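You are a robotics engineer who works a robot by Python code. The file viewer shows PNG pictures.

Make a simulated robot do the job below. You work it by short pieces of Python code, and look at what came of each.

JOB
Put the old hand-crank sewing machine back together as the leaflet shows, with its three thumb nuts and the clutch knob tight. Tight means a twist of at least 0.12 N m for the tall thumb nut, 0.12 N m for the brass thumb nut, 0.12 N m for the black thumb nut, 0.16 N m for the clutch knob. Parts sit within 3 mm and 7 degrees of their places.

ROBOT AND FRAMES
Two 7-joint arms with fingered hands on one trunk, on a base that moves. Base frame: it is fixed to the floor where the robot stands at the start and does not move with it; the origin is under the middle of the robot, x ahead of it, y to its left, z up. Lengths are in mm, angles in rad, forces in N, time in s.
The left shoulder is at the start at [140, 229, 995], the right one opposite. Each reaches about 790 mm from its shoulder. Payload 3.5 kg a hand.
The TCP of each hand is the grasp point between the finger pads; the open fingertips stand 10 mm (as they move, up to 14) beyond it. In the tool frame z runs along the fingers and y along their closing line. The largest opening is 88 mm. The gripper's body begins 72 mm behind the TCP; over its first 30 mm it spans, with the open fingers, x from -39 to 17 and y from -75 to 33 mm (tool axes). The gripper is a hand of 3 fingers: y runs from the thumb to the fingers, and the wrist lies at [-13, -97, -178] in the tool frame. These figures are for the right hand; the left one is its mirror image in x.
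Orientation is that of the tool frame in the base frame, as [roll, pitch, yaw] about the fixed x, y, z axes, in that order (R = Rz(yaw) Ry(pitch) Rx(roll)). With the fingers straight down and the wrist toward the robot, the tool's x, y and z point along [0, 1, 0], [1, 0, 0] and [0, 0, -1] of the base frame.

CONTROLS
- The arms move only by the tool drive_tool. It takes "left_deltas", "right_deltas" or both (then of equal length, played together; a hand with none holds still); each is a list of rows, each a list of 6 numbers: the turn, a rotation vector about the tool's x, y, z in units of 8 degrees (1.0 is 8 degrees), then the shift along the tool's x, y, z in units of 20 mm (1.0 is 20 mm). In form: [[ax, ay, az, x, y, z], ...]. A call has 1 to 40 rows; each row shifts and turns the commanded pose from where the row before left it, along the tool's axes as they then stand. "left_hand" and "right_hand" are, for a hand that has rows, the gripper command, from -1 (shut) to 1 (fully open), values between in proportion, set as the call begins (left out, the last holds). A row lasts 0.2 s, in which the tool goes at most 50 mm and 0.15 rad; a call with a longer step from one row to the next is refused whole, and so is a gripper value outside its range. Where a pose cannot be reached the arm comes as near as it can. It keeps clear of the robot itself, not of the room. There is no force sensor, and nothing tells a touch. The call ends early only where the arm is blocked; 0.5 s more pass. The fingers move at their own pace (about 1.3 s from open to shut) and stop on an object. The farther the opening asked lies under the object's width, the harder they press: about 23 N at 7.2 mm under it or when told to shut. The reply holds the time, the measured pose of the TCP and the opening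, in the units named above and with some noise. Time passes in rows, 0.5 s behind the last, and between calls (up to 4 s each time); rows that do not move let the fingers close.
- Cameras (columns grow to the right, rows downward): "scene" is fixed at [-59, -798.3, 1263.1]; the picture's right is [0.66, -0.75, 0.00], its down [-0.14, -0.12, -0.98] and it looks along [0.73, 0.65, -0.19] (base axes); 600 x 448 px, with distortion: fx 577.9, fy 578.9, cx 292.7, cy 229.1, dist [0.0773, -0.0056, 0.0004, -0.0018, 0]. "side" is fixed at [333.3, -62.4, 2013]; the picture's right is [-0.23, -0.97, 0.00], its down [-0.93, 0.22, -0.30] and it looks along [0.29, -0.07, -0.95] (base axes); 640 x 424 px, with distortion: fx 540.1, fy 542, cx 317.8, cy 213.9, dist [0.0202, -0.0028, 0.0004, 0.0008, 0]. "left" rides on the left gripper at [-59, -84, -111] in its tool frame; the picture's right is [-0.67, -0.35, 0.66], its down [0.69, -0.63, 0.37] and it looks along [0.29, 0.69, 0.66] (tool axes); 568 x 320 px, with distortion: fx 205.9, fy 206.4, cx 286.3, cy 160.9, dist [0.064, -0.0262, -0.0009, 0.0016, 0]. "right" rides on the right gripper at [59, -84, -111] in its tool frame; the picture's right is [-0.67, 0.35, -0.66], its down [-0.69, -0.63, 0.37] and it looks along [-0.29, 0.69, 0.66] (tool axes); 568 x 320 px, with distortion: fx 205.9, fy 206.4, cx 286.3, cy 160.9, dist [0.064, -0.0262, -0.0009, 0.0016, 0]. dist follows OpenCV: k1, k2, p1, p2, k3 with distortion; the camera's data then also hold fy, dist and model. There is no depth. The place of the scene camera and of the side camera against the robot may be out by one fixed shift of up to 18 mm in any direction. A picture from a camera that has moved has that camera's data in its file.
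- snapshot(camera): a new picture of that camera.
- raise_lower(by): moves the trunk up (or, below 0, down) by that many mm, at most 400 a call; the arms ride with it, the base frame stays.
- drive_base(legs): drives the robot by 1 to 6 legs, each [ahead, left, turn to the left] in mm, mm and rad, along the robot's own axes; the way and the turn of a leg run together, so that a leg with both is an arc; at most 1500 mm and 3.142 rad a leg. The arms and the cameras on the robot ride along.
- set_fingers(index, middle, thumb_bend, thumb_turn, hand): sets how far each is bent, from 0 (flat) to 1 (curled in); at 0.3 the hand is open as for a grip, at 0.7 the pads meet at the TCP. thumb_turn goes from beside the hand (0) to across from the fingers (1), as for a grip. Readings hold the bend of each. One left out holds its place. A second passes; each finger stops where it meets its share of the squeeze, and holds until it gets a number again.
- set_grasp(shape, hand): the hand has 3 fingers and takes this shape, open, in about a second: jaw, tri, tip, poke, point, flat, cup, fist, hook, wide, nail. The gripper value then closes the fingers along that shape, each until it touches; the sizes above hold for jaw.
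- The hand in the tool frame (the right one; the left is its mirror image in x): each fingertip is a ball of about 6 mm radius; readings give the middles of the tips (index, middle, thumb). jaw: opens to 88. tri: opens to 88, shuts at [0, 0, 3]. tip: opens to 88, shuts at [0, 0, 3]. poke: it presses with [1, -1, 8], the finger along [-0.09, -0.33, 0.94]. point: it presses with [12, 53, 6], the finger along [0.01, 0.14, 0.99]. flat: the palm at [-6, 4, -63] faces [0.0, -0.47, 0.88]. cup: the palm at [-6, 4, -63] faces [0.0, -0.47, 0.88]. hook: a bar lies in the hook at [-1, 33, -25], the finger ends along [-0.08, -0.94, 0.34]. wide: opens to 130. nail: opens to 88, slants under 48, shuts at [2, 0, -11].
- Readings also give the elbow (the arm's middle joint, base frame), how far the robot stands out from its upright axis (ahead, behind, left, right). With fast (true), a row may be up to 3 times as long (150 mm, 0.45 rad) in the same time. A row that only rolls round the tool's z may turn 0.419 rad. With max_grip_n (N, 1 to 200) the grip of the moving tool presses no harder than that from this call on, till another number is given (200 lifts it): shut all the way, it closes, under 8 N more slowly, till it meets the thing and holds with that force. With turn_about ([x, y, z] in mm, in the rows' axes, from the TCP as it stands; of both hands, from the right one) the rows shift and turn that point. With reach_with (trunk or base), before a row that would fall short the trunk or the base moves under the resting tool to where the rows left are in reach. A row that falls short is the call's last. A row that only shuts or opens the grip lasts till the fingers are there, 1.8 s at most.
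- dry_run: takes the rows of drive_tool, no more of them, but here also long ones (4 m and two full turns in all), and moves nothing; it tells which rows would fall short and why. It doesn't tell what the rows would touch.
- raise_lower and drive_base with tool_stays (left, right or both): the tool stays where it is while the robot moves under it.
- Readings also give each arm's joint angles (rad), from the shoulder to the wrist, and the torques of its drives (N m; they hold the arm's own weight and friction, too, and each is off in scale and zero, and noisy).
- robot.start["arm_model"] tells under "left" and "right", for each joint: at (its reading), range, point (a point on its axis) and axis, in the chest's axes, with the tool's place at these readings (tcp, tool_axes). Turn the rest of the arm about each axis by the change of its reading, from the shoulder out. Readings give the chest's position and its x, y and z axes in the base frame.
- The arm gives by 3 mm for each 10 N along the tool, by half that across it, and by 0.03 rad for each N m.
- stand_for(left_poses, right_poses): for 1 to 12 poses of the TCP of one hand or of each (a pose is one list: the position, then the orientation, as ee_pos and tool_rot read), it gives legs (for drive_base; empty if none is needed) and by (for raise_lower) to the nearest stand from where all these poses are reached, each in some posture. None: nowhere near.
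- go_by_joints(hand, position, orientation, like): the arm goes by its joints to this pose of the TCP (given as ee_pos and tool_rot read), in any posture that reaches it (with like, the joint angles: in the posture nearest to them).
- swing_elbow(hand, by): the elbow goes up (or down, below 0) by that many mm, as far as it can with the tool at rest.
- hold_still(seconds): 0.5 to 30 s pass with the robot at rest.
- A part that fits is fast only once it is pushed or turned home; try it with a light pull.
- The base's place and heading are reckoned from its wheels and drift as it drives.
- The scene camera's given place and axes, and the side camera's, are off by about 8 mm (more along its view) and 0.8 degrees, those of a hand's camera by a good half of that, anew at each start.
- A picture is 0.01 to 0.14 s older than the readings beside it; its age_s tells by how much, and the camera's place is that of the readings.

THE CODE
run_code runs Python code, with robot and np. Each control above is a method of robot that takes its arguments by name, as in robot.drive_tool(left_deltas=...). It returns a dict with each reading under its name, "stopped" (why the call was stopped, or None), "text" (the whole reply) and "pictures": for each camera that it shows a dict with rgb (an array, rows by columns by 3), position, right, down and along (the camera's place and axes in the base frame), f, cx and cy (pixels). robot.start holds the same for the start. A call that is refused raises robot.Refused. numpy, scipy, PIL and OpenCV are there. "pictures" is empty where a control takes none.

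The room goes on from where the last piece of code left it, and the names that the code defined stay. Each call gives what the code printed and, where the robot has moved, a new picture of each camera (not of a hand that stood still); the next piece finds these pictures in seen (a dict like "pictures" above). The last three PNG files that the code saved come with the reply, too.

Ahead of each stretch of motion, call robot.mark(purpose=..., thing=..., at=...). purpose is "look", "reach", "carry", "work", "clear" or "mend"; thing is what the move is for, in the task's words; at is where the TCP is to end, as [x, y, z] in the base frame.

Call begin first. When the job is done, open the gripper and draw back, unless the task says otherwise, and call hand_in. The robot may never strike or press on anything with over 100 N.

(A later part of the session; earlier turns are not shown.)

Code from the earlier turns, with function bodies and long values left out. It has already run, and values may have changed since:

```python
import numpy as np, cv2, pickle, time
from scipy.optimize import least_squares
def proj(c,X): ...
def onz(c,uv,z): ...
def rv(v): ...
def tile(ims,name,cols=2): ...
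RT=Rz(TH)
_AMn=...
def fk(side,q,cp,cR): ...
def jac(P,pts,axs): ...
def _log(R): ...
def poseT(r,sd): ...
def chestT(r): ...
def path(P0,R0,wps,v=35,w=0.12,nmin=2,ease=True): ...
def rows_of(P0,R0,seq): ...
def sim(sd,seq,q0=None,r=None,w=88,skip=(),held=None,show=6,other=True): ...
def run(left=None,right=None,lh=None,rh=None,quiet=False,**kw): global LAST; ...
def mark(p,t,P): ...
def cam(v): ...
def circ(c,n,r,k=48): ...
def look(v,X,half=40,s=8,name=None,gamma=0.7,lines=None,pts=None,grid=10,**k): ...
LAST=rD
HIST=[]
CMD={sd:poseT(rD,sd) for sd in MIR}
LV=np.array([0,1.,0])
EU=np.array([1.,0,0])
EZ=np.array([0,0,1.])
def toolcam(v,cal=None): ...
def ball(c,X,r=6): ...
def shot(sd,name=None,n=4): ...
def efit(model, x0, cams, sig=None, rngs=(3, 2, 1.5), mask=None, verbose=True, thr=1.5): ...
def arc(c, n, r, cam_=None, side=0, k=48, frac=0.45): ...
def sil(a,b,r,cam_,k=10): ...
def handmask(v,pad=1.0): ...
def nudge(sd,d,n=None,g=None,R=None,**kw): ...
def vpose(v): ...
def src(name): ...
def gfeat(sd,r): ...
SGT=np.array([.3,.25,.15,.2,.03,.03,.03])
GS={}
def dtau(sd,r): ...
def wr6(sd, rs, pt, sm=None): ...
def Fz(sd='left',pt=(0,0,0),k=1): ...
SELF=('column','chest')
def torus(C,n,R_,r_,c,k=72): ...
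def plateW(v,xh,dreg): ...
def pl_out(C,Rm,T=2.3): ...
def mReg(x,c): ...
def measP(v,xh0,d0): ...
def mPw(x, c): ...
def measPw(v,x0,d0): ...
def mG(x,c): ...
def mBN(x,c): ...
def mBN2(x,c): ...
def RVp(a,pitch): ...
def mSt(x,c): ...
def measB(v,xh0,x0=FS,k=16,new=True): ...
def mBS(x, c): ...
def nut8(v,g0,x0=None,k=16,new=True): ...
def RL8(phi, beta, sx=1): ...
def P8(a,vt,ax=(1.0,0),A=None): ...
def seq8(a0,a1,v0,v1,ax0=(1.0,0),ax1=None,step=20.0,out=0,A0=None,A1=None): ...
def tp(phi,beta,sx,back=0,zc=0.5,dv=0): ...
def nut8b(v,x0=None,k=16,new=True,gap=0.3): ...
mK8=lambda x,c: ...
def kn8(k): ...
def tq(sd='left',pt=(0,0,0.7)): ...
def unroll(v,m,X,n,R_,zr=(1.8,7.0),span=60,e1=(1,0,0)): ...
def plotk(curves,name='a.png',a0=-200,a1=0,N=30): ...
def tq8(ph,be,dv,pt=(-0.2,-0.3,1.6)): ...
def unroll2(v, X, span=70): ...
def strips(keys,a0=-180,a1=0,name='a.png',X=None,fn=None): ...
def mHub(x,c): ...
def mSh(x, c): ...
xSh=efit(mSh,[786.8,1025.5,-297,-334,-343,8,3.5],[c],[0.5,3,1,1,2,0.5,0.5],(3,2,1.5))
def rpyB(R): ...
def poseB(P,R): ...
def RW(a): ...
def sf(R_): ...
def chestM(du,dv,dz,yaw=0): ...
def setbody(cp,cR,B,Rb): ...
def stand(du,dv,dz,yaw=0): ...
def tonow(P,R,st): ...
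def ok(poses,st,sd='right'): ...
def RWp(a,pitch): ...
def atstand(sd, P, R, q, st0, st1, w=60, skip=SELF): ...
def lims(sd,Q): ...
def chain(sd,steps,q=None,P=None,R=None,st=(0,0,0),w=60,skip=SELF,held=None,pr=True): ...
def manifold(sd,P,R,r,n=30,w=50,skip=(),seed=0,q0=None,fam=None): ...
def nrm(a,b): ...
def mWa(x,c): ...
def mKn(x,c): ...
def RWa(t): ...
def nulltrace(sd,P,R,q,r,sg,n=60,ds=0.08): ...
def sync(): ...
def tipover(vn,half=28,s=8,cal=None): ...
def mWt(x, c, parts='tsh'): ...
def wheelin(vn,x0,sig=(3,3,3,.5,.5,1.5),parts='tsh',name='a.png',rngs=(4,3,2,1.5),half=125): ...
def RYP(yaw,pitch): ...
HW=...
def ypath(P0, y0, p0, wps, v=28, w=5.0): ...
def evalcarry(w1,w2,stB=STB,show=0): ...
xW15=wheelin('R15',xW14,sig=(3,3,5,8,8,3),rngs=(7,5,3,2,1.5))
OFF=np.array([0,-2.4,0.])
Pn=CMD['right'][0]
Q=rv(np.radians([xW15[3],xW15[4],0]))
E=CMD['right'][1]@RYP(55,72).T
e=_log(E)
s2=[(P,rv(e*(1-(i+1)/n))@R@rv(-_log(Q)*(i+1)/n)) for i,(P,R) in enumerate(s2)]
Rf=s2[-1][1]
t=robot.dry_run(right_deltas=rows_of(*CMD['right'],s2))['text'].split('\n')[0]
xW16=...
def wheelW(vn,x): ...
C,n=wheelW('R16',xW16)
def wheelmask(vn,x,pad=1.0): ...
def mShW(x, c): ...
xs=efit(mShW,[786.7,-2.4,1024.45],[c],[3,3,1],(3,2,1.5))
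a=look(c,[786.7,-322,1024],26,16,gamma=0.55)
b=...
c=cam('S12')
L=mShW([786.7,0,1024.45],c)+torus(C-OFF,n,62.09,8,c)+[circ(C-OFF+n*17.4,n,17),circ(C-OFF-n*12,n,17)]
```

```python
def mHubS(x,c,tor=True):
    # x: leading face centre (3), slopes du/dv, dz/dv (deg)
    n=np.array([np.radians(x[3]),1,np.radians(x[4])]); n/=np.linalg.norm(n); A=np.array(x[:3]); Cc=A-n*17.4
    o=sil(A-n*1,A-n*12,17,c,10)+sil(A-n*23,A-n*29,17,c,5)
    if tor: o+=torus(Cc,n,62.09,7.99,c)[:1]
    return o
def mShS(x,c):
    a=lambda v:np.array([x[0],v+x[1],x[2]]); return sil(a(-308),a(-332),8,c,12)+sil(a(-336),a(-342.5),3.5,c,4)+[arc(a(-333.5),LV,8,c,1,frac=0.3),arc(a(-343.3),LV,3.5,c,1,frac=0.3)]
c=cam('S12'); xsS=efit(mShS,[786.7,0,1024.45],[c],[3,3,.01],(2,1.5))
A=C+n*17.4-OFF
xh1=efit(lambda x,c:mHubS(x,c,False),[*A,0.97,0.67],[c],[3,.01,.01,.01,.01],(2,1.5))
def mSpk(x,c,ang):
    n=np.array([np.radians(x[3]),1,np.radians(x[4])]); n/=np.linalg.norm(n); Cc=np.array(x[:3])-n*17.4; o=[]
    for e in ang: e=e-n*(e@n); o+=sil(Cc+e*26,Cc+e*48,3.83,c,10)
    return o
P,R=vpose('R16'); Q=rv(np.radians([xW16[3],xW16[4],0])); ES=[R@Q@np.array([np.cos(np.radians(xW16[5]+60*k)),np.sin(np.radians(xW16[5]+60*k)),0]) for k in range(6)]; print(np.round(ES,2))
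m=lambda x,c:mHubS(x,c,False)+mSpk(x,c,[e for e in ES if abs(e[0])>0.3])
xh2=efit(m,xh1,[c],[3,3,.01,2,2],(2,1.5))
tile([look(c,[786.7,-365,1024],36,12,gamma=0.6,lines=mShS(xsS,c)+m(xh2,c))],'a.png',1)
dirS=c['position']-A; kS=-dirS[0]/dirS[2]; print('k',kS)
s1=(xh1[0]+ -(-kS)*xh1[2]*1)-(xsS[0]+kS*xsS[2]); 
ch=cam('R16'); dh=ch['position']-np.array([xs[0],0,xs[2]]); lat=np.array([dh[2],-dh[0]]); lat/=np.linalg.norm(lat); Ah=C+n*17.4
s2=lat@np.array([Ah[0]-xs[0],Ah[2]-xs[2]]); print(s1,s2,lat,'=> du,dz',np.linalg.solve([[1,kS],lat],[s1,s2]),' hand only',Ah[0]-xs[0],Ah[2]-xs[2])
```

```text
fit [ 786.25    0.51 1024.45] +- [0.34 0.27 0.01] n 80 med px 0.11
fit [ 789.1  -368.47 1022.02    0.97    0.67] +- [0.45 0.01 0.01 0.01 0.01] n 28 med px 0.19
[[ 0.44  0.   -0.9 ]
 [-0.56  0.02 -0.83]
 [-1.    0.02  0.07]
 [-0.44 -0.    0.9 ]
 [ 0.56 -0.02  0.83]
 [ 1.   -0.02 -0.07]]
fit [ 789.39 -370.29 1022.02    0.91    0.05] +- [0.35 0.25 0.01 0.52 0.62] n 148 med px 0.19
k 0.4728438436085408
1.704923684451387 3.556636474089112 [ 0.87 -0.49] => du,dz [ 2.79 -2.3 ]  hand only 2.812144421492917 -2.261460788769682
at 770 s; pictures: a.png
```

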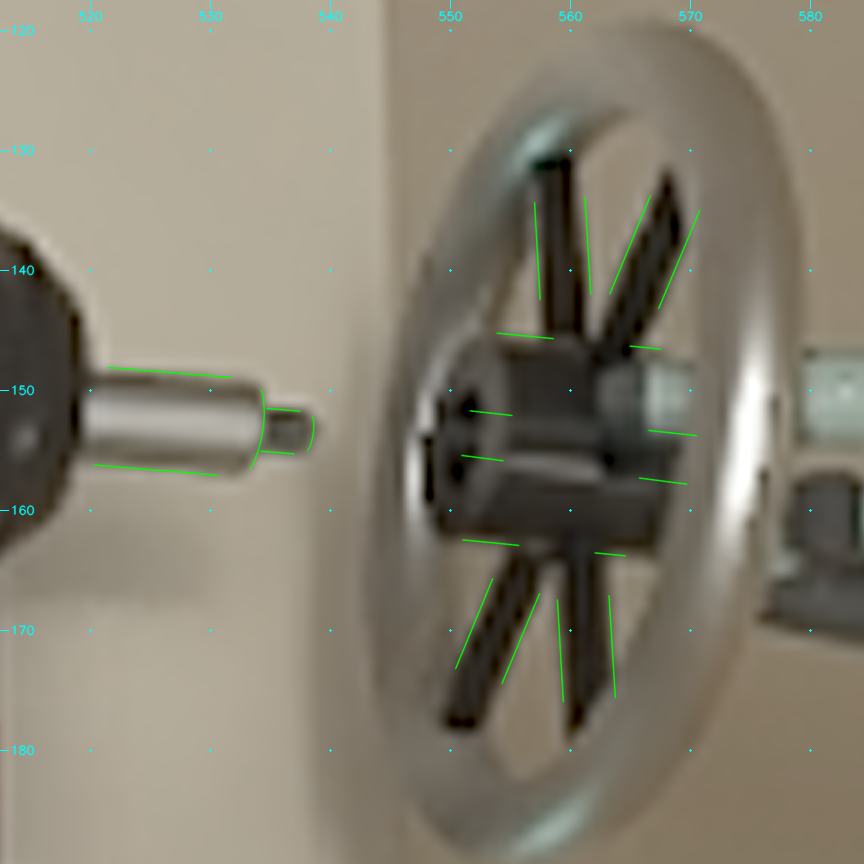

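```python
def alignW(sd,pt,n_now,n_goal,d,v=8,g=None,**kw):
    # turn the hand about tool point pt so that n_now becomes n_goal, and shift by d
    P,R=CMD[sd]; Cc=P+R@np.array(pt,float); Qr=rv(np.cross(n_now,n_goal)); R1=Qr@R; P1=Cc+np.array(d,float)-R1@np.array(pt,float)
    dd=P1-P; ax=np.array(n_goal,float); lat=dd-ax*(dd@ax)
    wps=[(P+lat+ax*(dd@ax)*0.5,R1),(P1,R1)] if abs(dd@ax)>12 else [(P1,R1)]
    return run(**{sd:path(P,R,wps,v=v,nmin=1),sd[0]+'h':g},**kw)
nn=np.array([np.radians(0.95),1,np.radians(0.5)]); nn/=np.linalg.norm(nn); LEAD=xW16[:3]+Q@EZ*17.4
alignW('right',LEAD,nn,LV,[-2.8,32,2.3])
def measW(vn,sn,x0,show_=True):
    global xs
    shot('right',vn,n=10); shot('side',sn,n=12); x=wheelin(vn,x0,sig=(3,3,5,8,8,3),rngs=(4,3,2,1.5),name=None)
    C,n=wheelW(vn,x); Ah=C+n*17.4; ch=cam(vn); ch['mask']=wheelmask(vn,x)
    xs=efit(mShW,[xs[0],xs[1],1024.35],[ch],[2,1,0.7],(2.5,2,1.5))
    c=cam(sn); P,R=vpose(vn); Q=rv(np.radians([x[3],x[4],0])); ES=[R@Q@np.array([np.cos(np.radians(x[5]+60*k)),np.sin(np.radians(x[5]+60*k)),0]) for k in range(6)]
    m=lambda x,c:mHubS(x,c,False)+mSpk(x,c,[e for e in ES if abs(e[0])>0.3])
    xh=efit(m,[*(Ah+[1.4,0.6,0]),*np.degrees([n[0],n[2]])],[c],[3,3,.01,1,1],(2,1.5))
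    s1=(xh[0]+kS*xh[2])-(xsS[0]+kS*xsS[2])-0.15; dh=ch['position']-np.array([xs[0],0,xs[2]]); lat=np.array([dh[2],-dh[0]]); lat/=np.linalg.norm(lat); s2=lat@np.array([Ah[0]-xs[0],Ah[2]-xs[2]])
    e=np.linalg.solve([[1,kS],lat],[s1,s2]); print('lead',Ah.round(2),'slopes',np.degrees([n[0],n[2]]).round(2),'offset both',e.round(2),'hand',(Ah-xs)[[0,2]].round(2),'gap hand %.1f side %.1f'%(-334+xs[1]-Ah[1],-334+xsS[1]-xh[1]),'handle',np.degrees(np.arctan2(ES[0][0],-ES[0][2])).round(1))
    if show_: tile([look(ch,[xs[0],-318,1024],40,11,gamma=0.55,lines=mShW(xs,ch)+[circ(Ah,n,17)]),look(c,[786.7,-335,1024],36,12,gamma=0.6,lines=mShS(xsS,c)+m(xh,c))],'a.png')
    return x,e,n
xW17,e,n=measW('R17','S13',xW16)
```

```text
NOTE ["right joints allow a turn about the tool's z of: [2.967, -1.047]"]
right P [ 784.9 -361.3 1027. ] err [ 0.6  0.7 -0. ] rot [ 0.2 -0.   0.2] w 23.2 q [ 1.96  1.71 -1.84  1.74 -0.74  1.33 -1.87] elb [ 478. -598. 1182.] stop None
R17 ee-cmd [ 0.6  0.7 -0. ] cam-cmd [2.5 0.6 0.9] rot [0.3  0.06 0.15]
fit [-0.79  2.08  5.65  1.68 -3.96 63.75] +- [0.12 0.15 0.21 0.35 0.31 0.2 ] n 213 med px 0.30
fit [ 784.64   -1.77 1024.63] +- [0.44 0.85 0.44] n 16 med px 0.11
fit [ 786.   -337.05 1025.3    -0.33    0.09] +- [0.37 0.24 0.01 0.43 0.52] n 143 med px 0.15
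lead [ 785.42 -338.27 1025.3 ] slopes [-0.08  0.27] offset both [ 0.2  -0.41] hand [0.78 0.67] gap hand 2.5 side 3.6 handle 26.2
at 772 s; pictures: scene, right, side, a.png
```

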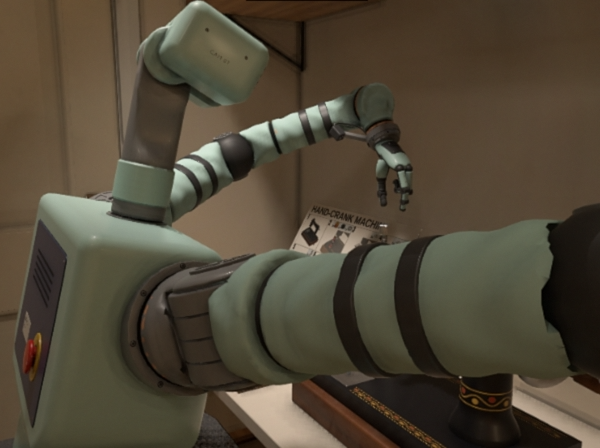

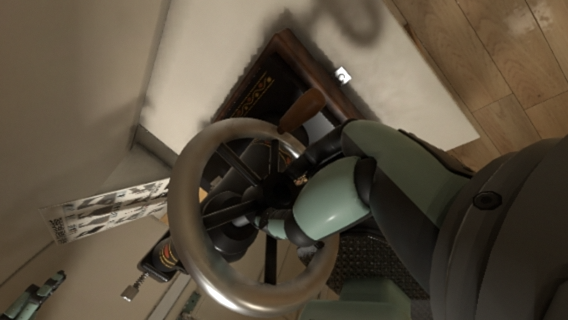

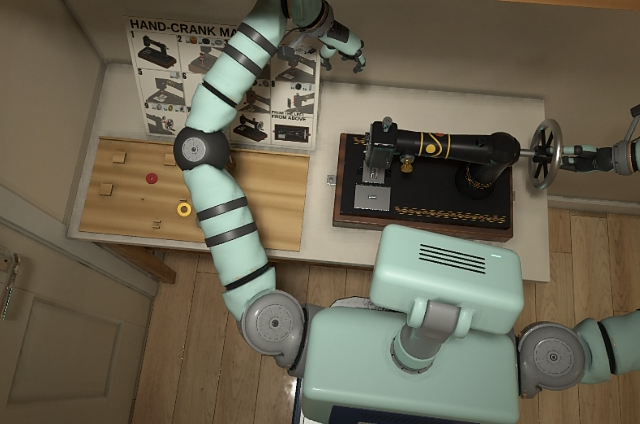

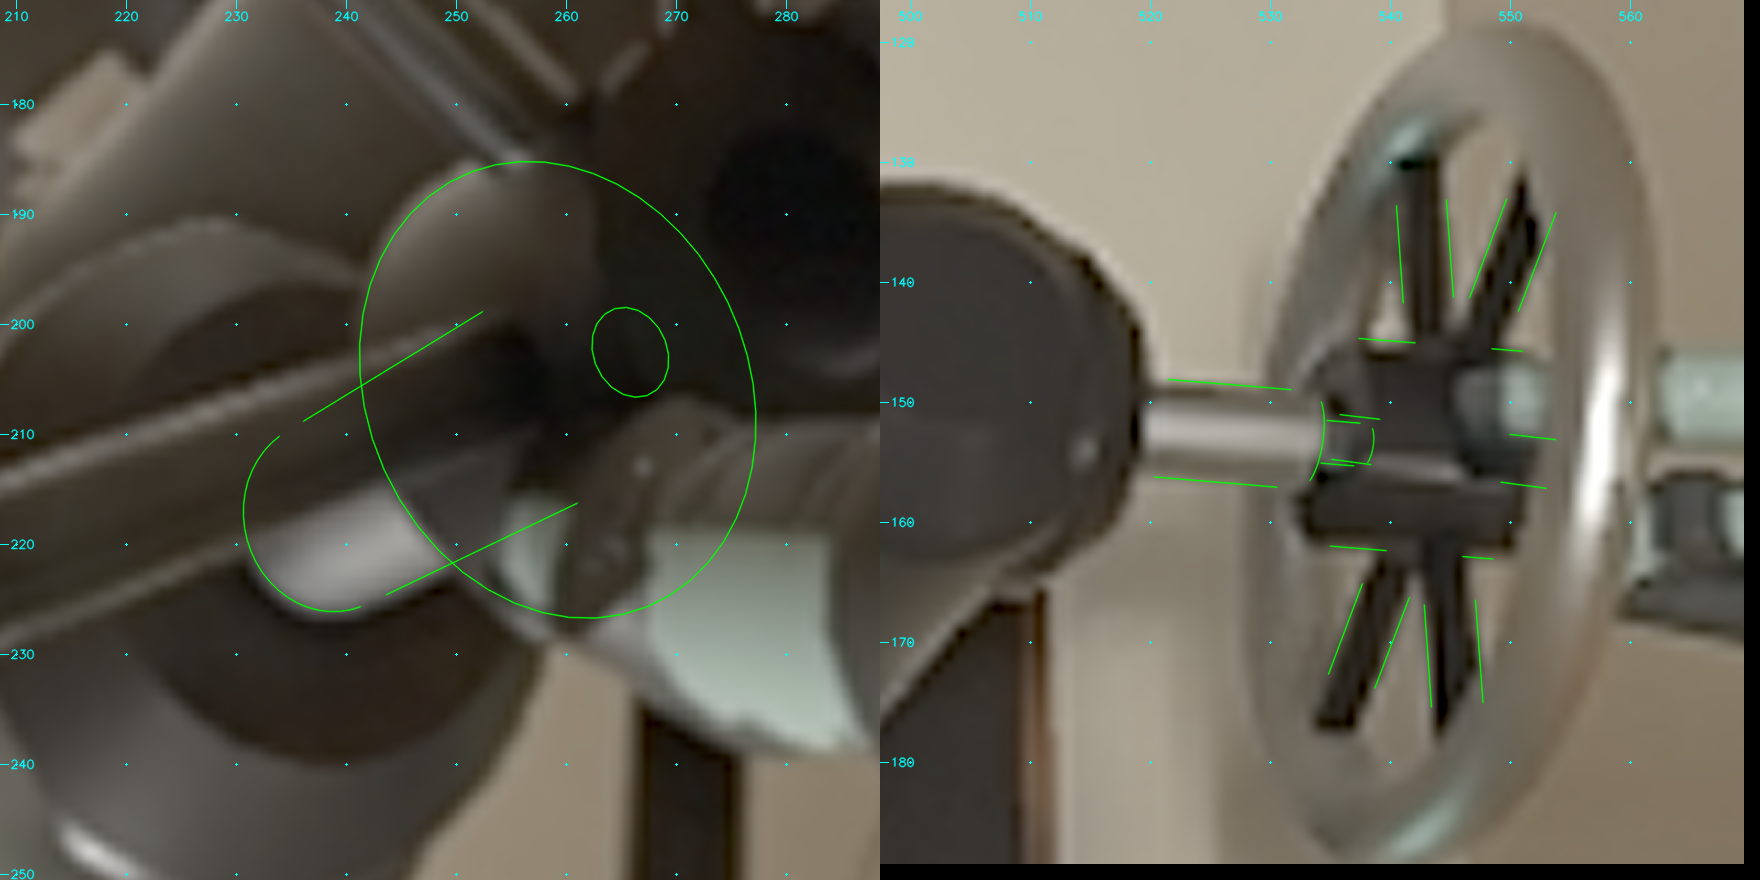

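```python
q=np.array(LAST['right_joint angles']); I3=np.eye(3); M_=np.diag([1,-1,1.])
pr,Ar,ptr,axr=fk('right',q,np.zeros(3),I3); pl,Al,ptl,axl=fk('left',q,np.zeros(3),I3)
print((M_@pl-pr).round(1),(ptl@M_-ptr).round(1)); print((-(axl@M_)-axr).round(2)); print(np.degrees(_log(Ar.T@(M_@Al@np.diag([-1,1,1.])))))
print(_AMn['left']['rng'][6],_AMn['left']['at'],_AMn['right']['at'])
```

```text
[-0.2  0.9  0.3] [[-0.1  1.   0.2]
 [-0.1  0.9  0.2]
 [-0.2  1.   0.3]
 [-0.2  1.   0.5]
 [-0.2  1.   0.5]
 [-0.2  0.9  0.4]
 [-0.2  0.9  0.4]]
[[-0.  0.  0.]
 [-0. -0.  0.]
 [-0.  0.  0.]
 [ 0.  0. -0.]
 [ 0. -0. -0.]
 [ 0.  0. -0.]
 [ 0. -0. -0.]]
[-0.05  0.01  0.  ]
[-3.  3.] [ 2.65  1.49 -1.14  1.62  2.79 -2.56  1.8 ] [ 2.75  1.13 -1.48  1.45 -2.07  2.07 -2.93]
at 772 s; pictures: none, as the robot has not moved
```

```python
def gR(r):
    cp,cR=chestT(r); cRm=M_@cR@M_; f=dict(r); f['chest axes']=(RT@cRm).T; f['left_joint angles']=r['right_joint angles']
    x=GS['left']; F=gfeat('left',f); return np.array([F[j][:-1]@x[3*j:21] for j in range(7)])
def Jw(r,pt=(0,0,0)):
    cp,cR=chestT(r); p,A,pts,axs=fk('right',r['right_joint angles'],cp,cR); J=jac(p+A@np.array(pt,float),pts,axs).copy(); J[:3]/=1000; return J
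def fitR(sel,wsel):
    H=[h for h in HIST if sel(h['clock'])]; H=[h for i,h in enumerate(H) if i%8==0 or h['clock']>738]
    G=np.array([gR(h) for h in H]); T=np.array([h['right_joint torques'] for h in H]); Z=np.array([Jw(h,(0,0,5.5))[2]*wsel(h['clock']) for h in H])
    f=lambda x:np.r_[((x[:7]*(G+Z*x[14])+x[7:14]-T)/SGT).ravel(),(x[:7]-1)/0.04,x[7:14]/(3*SGT)]
    s=least_squares(f,np.r_[np.ones(7),np.zeros(7),7.],loss='soft_l1'); x=s.x; E=x[:7]*(G+Z*x[14])+x[7:14]-T
    print(len(H),x.round(2),'rms',np.sqrt((E**2).mean(0)).round(3)); return x
XR=fitR(lambda t:not(753<t<755),lambda t:float(t>755))
_dtauL=dtau if '_dtauL' not in globals() else _dtauL
LOADR=[XR[14]]
def dtau(sd,r):
    if sd=='left': return _dtauL(sd,r)
    return (np.array(r['right_joint torques'])-XR[7:14])/XR[:7]-gR(r)-Jw(r,(0,0,5.5))[2]*LOADR[0]
for h in HIST[-8:]:
    print(h['clock'],(poseT(h,'right')[1]@wr6('right',[h],(0,0,0),[.05,.05,.05])[0][:3]).round(1))
print(wr6('right',[LAST],(0,0,0),[.05,.05,.05])[1])
```

```text
67 [ 1.12  0.74  1.01  0.99  1.24  0.85  1.02  0.14  0.51  0.74 -0.41 -0.03  0.12 -0.17  7.03] rms [0.33 0.26 0.18 0.21 0.04 0.04 0.04]
754.3 [-0.5 -0.4  5.5]
755.4 [-0.3 -0.1  0.7]
756.4 [ 0.  -0.1  0.3]
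757.4 [-0.2  0.1  0.3]
762.4 [ 0.  -0.6 -0.6]
764.8 [ 0.  -0.8 -0.3]
770.0 [-0.2  0.7 -0.1]
771.7 [ 0.4  0.2 -0.5]
[0.31 0.32 0.47 0.04 0.04 0.03]
at 772 s; pictures: none, as the robot has not moved
```

```python
nudge('right',[-0.3,9,0],n=3); print(Fz('right')); xW18,e,n=measW('R18','S14',xW17); print(LAST['right_fingertips'])
```

```text
NOTE ["right joints allow a turn about the tool's z of: [4.887, -1.047]"]
right P [ 785.3 -351.3 1026.8] err [ 1.4  1.7 -0.2] rot [ 0.2 -0.   0.2] w 23.2 q [ 1.96  1.7  -1.83  1.77 -0.73  1.31 -1.84] elb [ 483. -600. 1181.] stop None
[ 0.1  0.2 -0.1]
R18 ee-cmd [ 1.4  1.7 -0.2] cam-cmd [1.1 0.2 0.6] rot [ 0.31 -0.09  0.19]
fit [-0.86  2.06  5.75  1.65 -4.02 63.81] +- [0.12 0.14 0.2  0.38 0.29 0.19] n 208 med px 0.27
fit [ 784.27   -1.71 1024.44] +- [0.54 0.84 0.45] n 11 med px 0.01
fit [ 785.92 -328.87 1025.1    -0.42    0.05] +- [0.33 0.24 0.01 0.44 0.52] n 146 med px 0.15
lead [ 784.68 -328.85 1025.1 ] slopes [-0.17  0.24] offset both [-0.06 -0.24] hand [0.41 0.66] gap hand -6.9 side -4.6 handle 26.3
[[0.0, 19.2, 4.9], [-7.3, -1.5, -48.8], [0.1, -16.8, 2.2]]
at 773 s; pictures: scene, right, side, a.png
```

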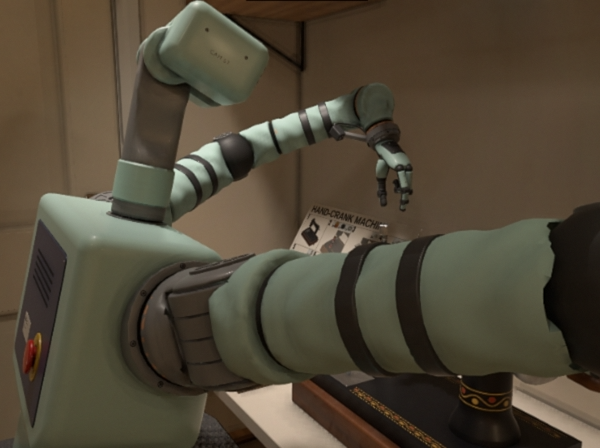

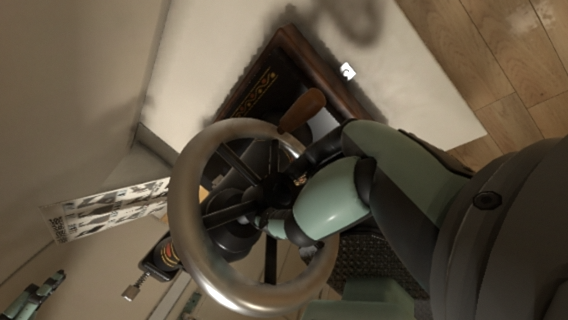

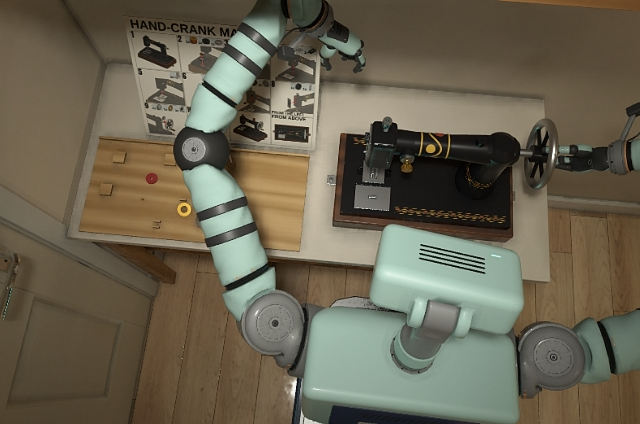

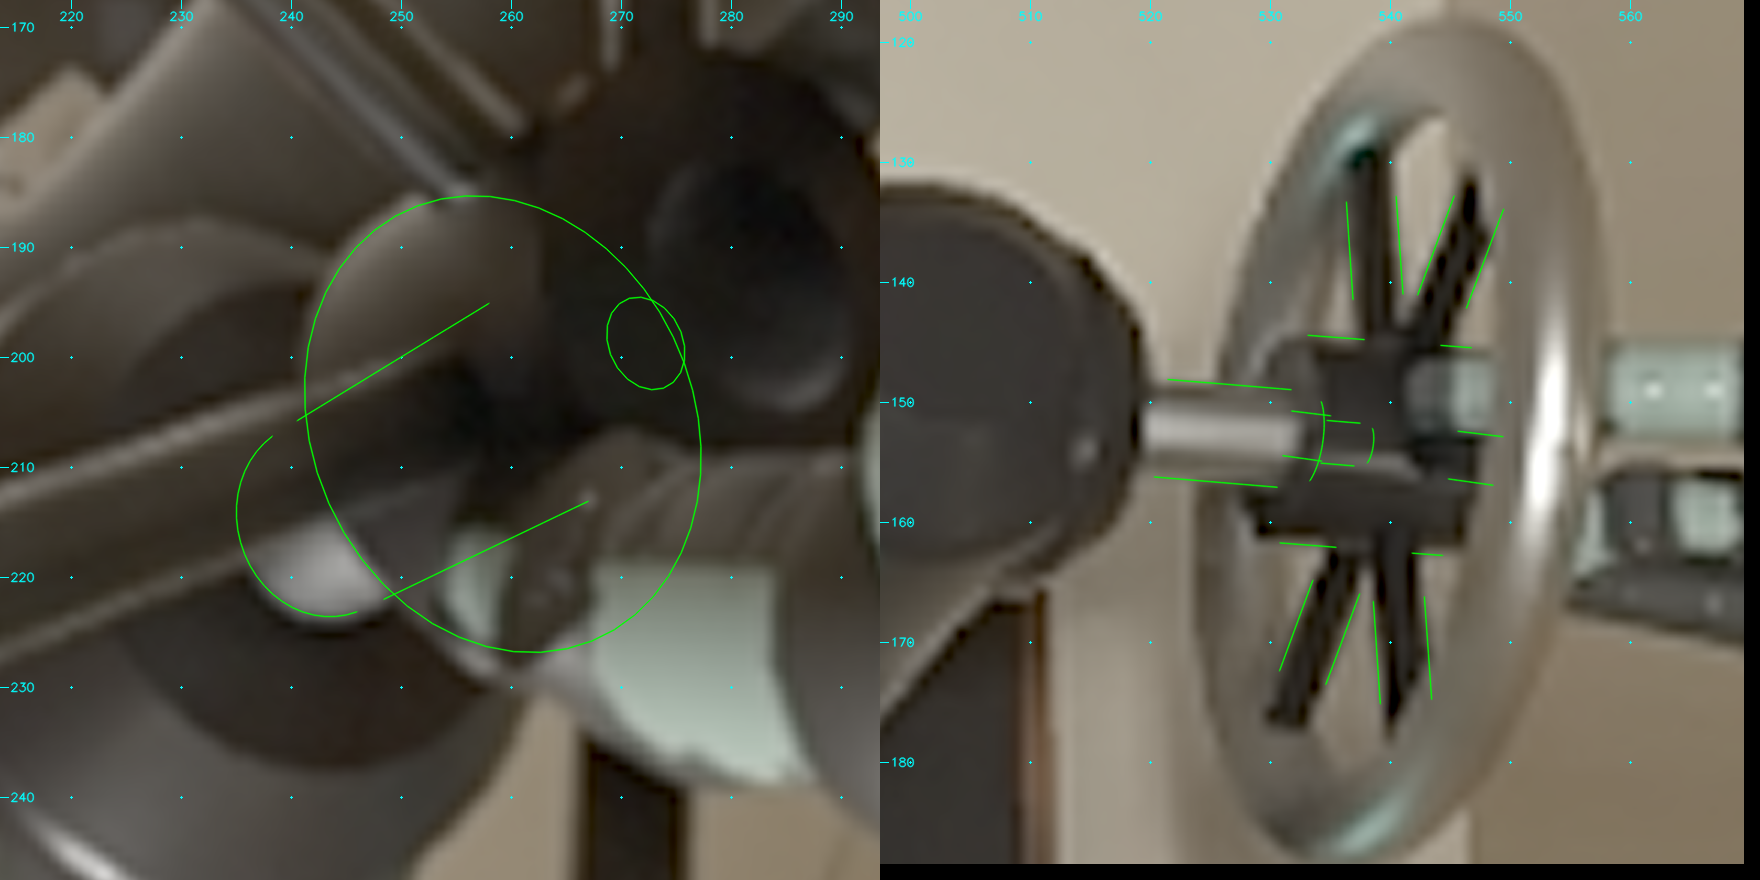

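```python
def screwW(sd,pt,ang,n,d,N,pre=None):
    P,R=CMD[sd]; Cc=P+R@np.array(pt,float); d=np.array(d,float); s_=[]
    for i in range(1,N+1):
        t=i/N; ta=t if pre is None else max(0,(t-pre)/(1-pre)); ta=ta*ta*(3-2*ta) if pre is not None else ta
        Qr=rv(np.array(n,float)*np.radians(ang*ta)); s_.append((Cc+d*t-Qr@R@np.array(pt,float),Qr@R))
    return s_
s_=screwW('right',xW18[:3],26.3,LV,[0,22,0],9,0.2); sim('right',s_,w=30,skip=SELF+('shaft',),show=3)
run(right=s_); print(Fz('right')); xW19,e,n=measW('R19','S15',xW18); print(LAST['right_fingertips'])
```

```text
right 9 rows ikerr 0.2 q [ 1.99  1.51 -1.88  1.58 -0.76  1.66 -1.65] elbow [ 534. -574. 1185.] | tips/pillar 12@8, fingers/pillar 18@8, tips/marm 18@8
NOTE ["right joints allow a turn about the tool's z of: [4.363, -1.396]"]
right P [ 784.6 -332.1 1026.8] err [-0.4 -1.1  0.2] rot [ 0.  -0.   0.1] w 23.1 q [ 2.    1.53 -1.89  1.6  -0.76  1.65 -1.65] elb [ 525. -577. 1190.] stop None
[ 1.1 -1.   2.1]
R19 ee-cmd [-0.4 -1.1  0.2] cam-cmd [ 1.  -1.   0.5] rot [0.02 0.03 0.02]
fit [ 0.18  1.33  5.52  1.45 -3.97 66.25] +- [0.12 0.14 0.2  0.31 0.31 0.19] n 204 med px 0.25
fit [ 784.27   -1.71 1024.35] +- [2.  1.  0.7] n 0 med px nan
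fit [ 787.02 -307.96 1025.28    0.14   -0.28] +- [0.51 0.31 0.01 0.5  0.76] n 104 med px 0.22
lead [ 785.05 -309.18 1025.28] slopes [-0.08 -0.25] offset both [0.63 0.82] hand [0.79 0.93] gap hand -26.5 side -25.5 handle -2.6
[[0.2, 18.6, 2.6], [-7.3, -1.5, -48.8], [2.0, -17.5, 2.1]]
at 775 s; pictures: scene, right, side, a.png
```

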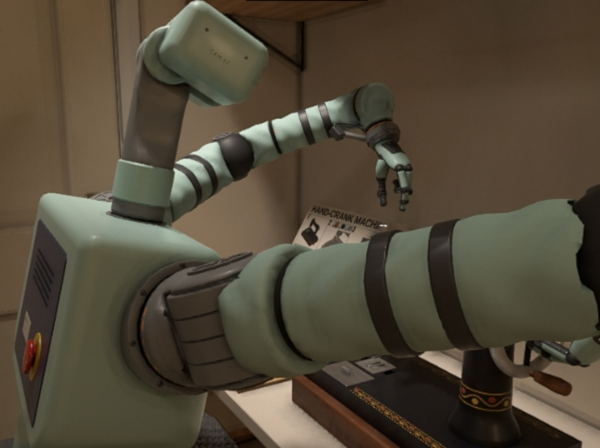

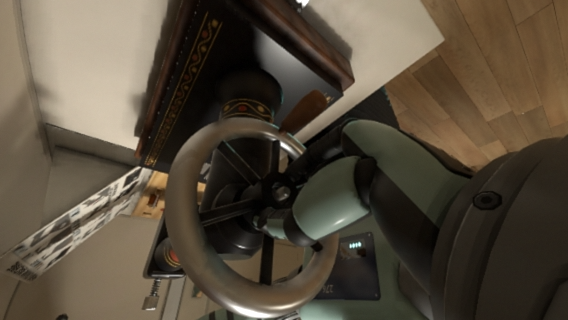

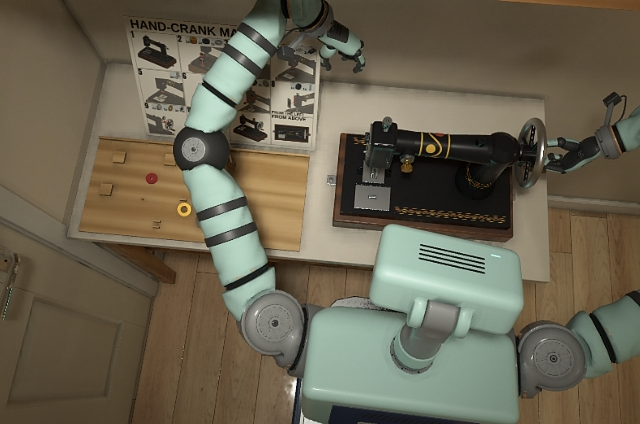

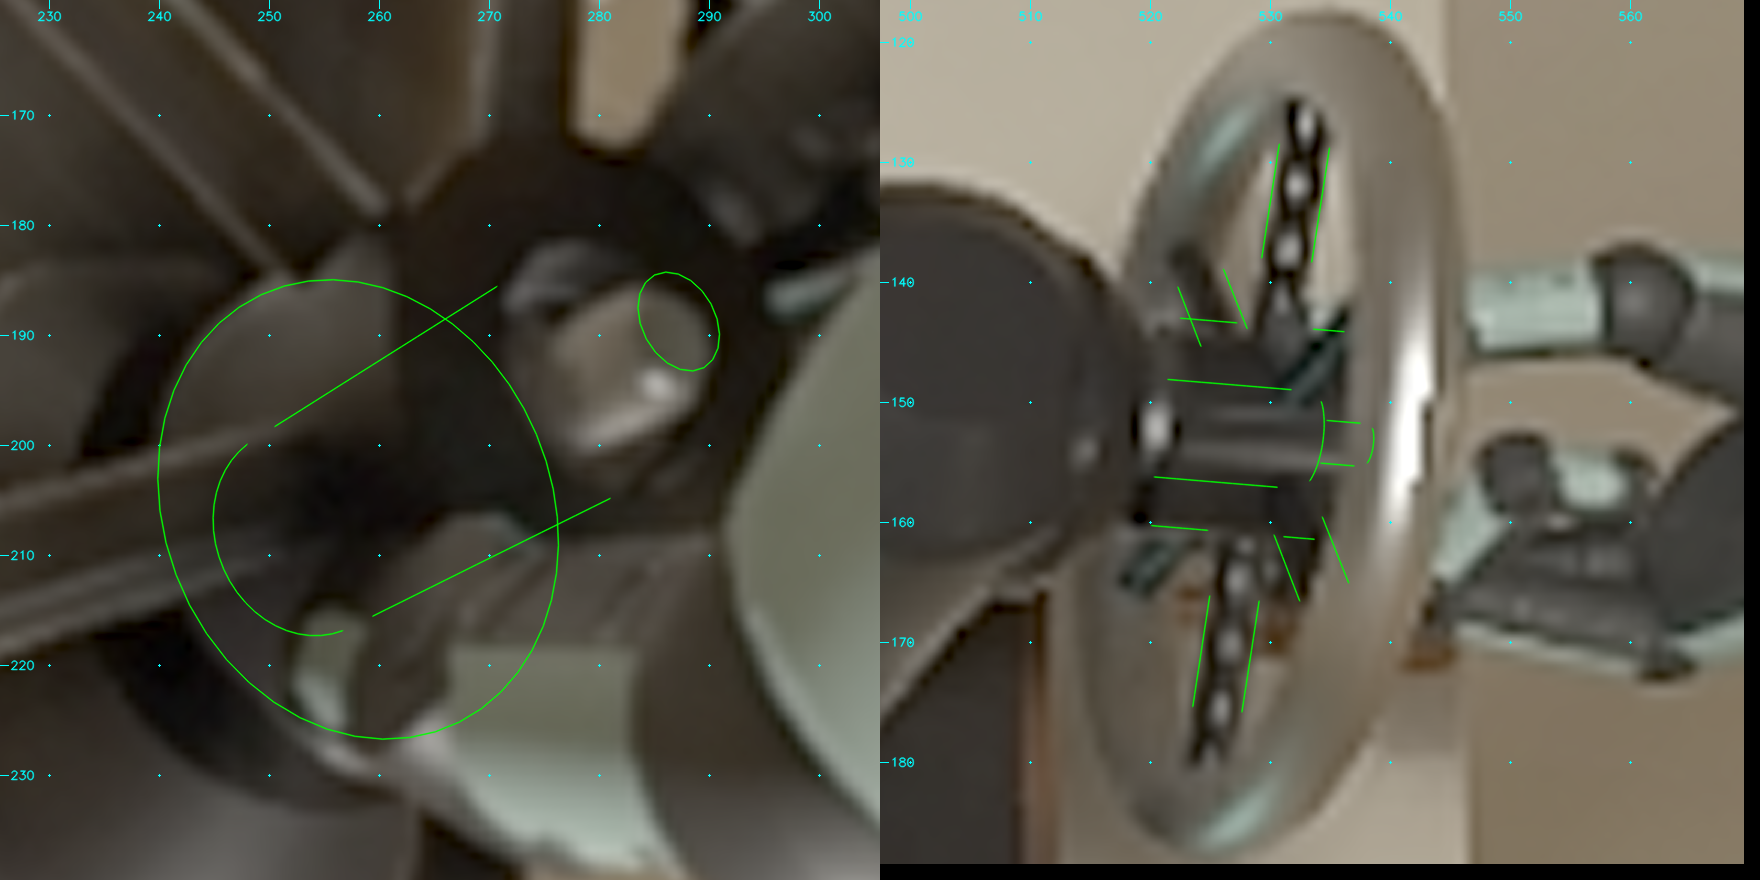

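```python
mark('work','hand wheel',CMD['right'][0]+[0,12,0])
run(right=screwW('right',xW19[:3],-2.6,LV,[0,9,0],3)); F=Fz('right'); print(F)
if F[1]>-5:
    nudge('right',[0,4.5,0],n=2); print(Fz('right'))
xW20,e,n=measW('R20','S16',xW19); print(LAST['right_fingertips'])
```

```text
NOTE ["right joints allow a turn about the tool's z of: [4.538, -1.396]"]
right P [ 784.6 -324.1 1026.2] err [-0.3 -2.1 -0.4] rot [-0.1  0.  -0.2] w 22.9 q [ 2.    1.54 -1.87  1.64 -0.75  1.58 -1.62] elb [ 527. -576. 1191.] stop None
[ 1.2 -4.1  2.1]
NOTE ["right joints allow a turn about the tool's z of: [4.538, -1.396]"]
right P [ 784.8 -324.1 1025.4] err [-0.1 -6.6 -1.2] rot [-0.1  0.  -0.1] w 23.2 q [ 2.    1.53 -1.87  1.65 -0.75  1.57 -1.61] elb [ 528. -576. 1189.] stop None
[ -0.5 -13.    1.2]
R20 ee-cmd [-0.1 -6.6 -1.2] cam-cmd [ 1.6 -7.1  0.4] rot [-0.16 -0.02 -0.31]
fit [-0.1   1.59  4.05  1.71 -3.98 66.34] +- [0.12 0.13 0.2  0.27 0.28 0.19] n 206 med px 0.24
fit [ 784.27   -1.71 1024.35] +- [2.  1.  0.7] n 0 med px nan
fit [ 784.68 -301.01 1024.48    0.59   -0.85] +- [0.59 0.27 0.01 0.48 0.72] n 105 med px 0.24
lead [ 785.21 -302.9  1024.48] slopes [ 0.36 -0.19] offset both [-1.01 -1.47] hand [0.95 0.13] gap hand -32.8 side -32.5 handle 0.0
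[[-0.7, 19.7, 2.4], [-7.3, -1.5, -48.8], [0.8, -17.6, 1.8]]
at 777 s; pictures: scene, right, side, a.png
```

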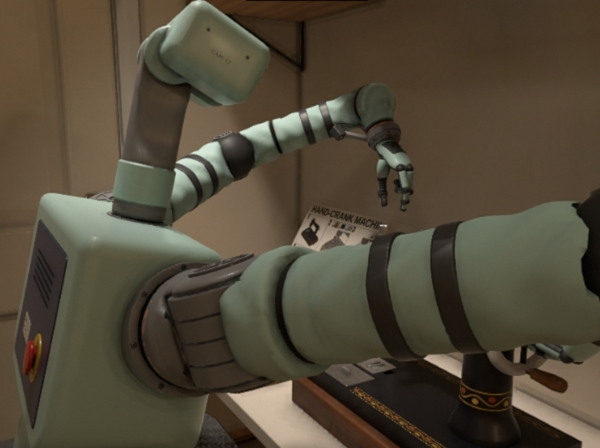

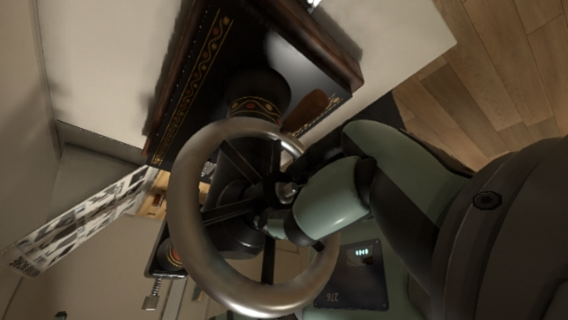

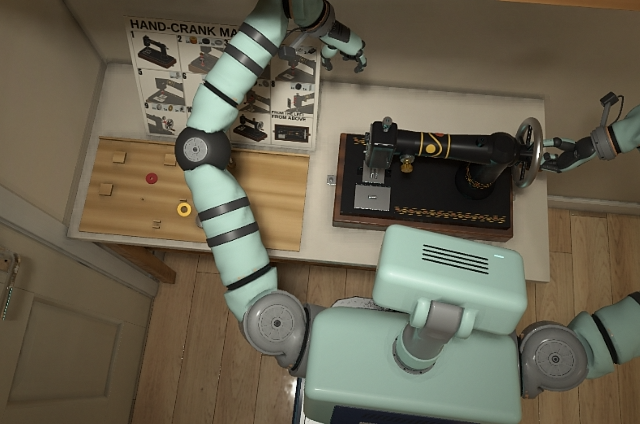

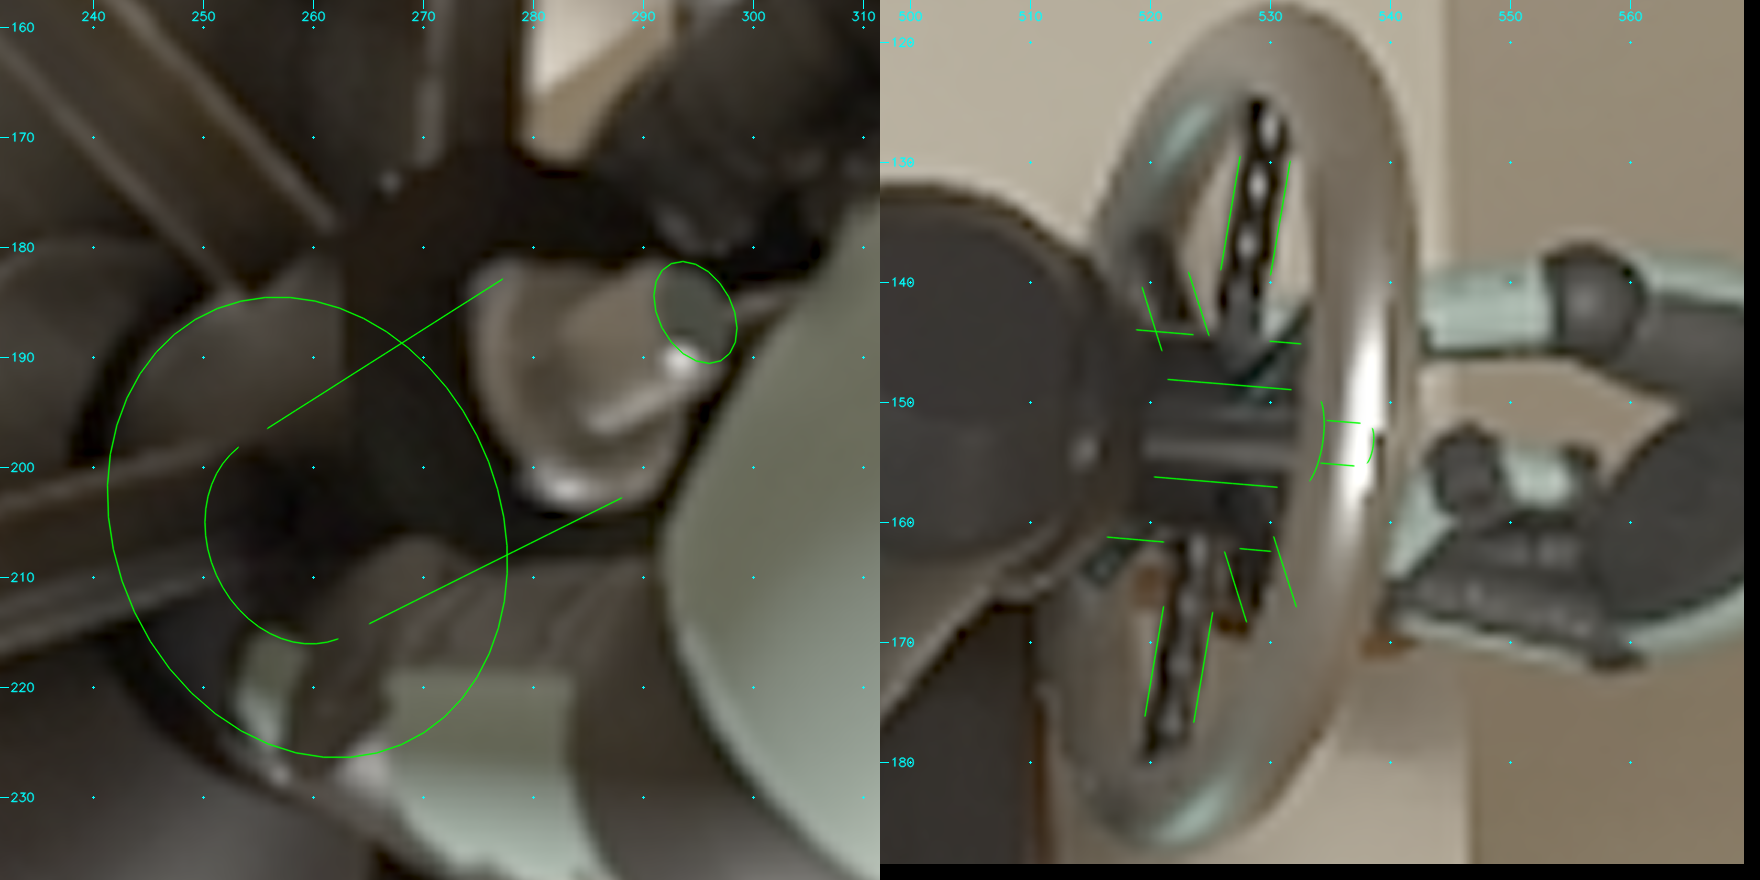

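```python
def wpos(vn,x0,n=6):
    shot('right',vn,n=n); x=wheelin(vn,x0,sig=(3,3,5,8,8,3),rngs=(5,3,2,1.5),name=None); C,n=wheelW(vn,x)
    c=cam(vn); return x,C+n*17.4
nudge('right',[0,4.5,0],n=2); print(Fz('right')); xW21,A21=wpos('R21',xW20); print(A21,LAST['right_fingertips'])
o=[look(k,[785,-318,1024],32,13,gamma=0.5) for k in ('R20','R21')]; tile(o,'a.png')
```

```text
NOTE ["right joints allow a turn about the tool's z of: [4.538, -1.396]"]
right P [ 785.6 -320.9 1026.3] err [ 0.7 -7.9 -0.3] rot [-0.   0.  -0.2] w 24.4 q [ 2.    1.53 -1.86  1.65 -0.74  1.56 -1.6 ] elb [ 528. -577. 1187.] stop None
[ -0.6 -20.4   5.7]
R21 ee-cmd [ 0.7 -7.9 -0.3] cam-cmd [ 0.3 -8.1  0.7] rot [ 0.03  0.13 -0.37]
fit [ 0.7   1.51  2.67  1.55 -4.05 64.99] +- [0.11 0.11 0.19 0.27 0.24 0.19] n 203 med px 0.23
[ 785.65 -301.04 1024.93] [[2.4, 18.2, 2.0], [-7.3, -1.5, -48.8], [2.6, -17.6, 2.7]]
at 777 s; pictures: scene, side, a.png
```

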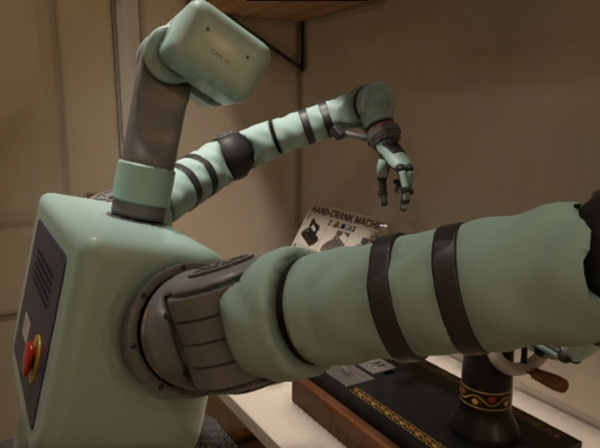

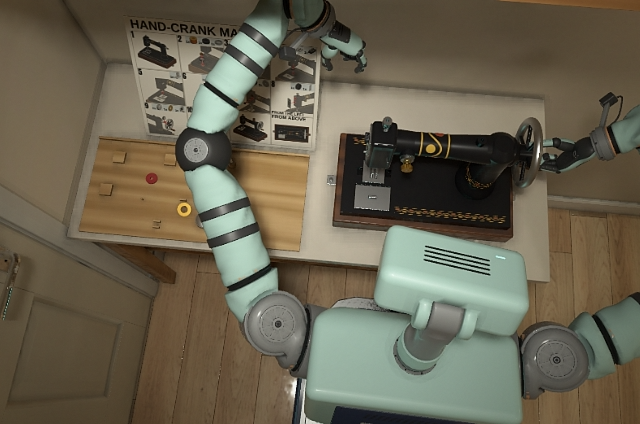

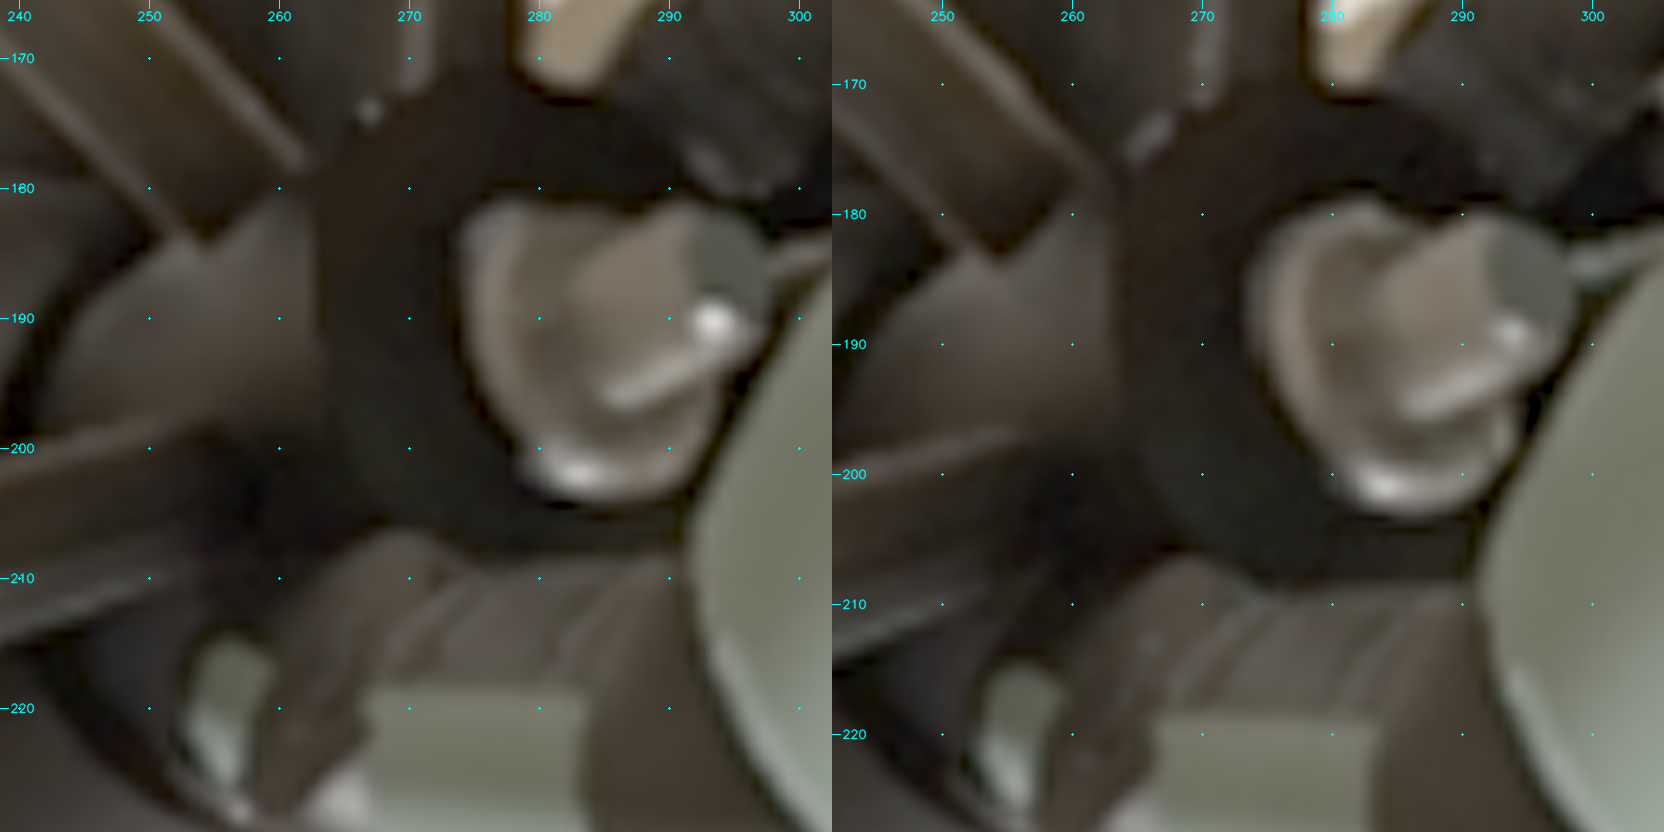

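```python
def protr(vn,x,p0=3.0):
    c=toolcam(vn); c['mask']=handmask(vn,1.0); c['f32']=255*(c['f32']/255)**0.7; Q=rv(np.radians([x[3],x[4],0])); n=Q@EZ; T=np.array(x[:3])-n*12.1
    def m(y,c):
        E=T+[y[1],y[2],0]-n*y[0]; return [circ(E-n*9.2,n,3.4,20),arc(E+n*0.8,n,7.9,c,-1,frac=0.4)]+sil(E-n*1.5,E-n*8.5,3.5,c,8)+[arc(T+[y[1],y[2],0],n,8.0,c,1,frac=0.35)]
    y=efit(m,[p0,0,0],[c],[3,0.4,0.4],(2,1.5)); return y,look(c,T,24,17,gamma=0.7,lines=m(y,c)+[circ(T,n,17)])
ya,a=protr('R20',xW20); yb,b=protr('R21',xW21); tile([a,b],'a.png')
```

```text
fit [ 3.03 -0.34  0.56] +- [0.49 0.34 0.33] n 40 med px 0.44
fit [ 3.55 -0.12  0.44] +- [0.48 0.33 0.34] n 42 med px 0.53
at 777 s; pictures: a.png
```

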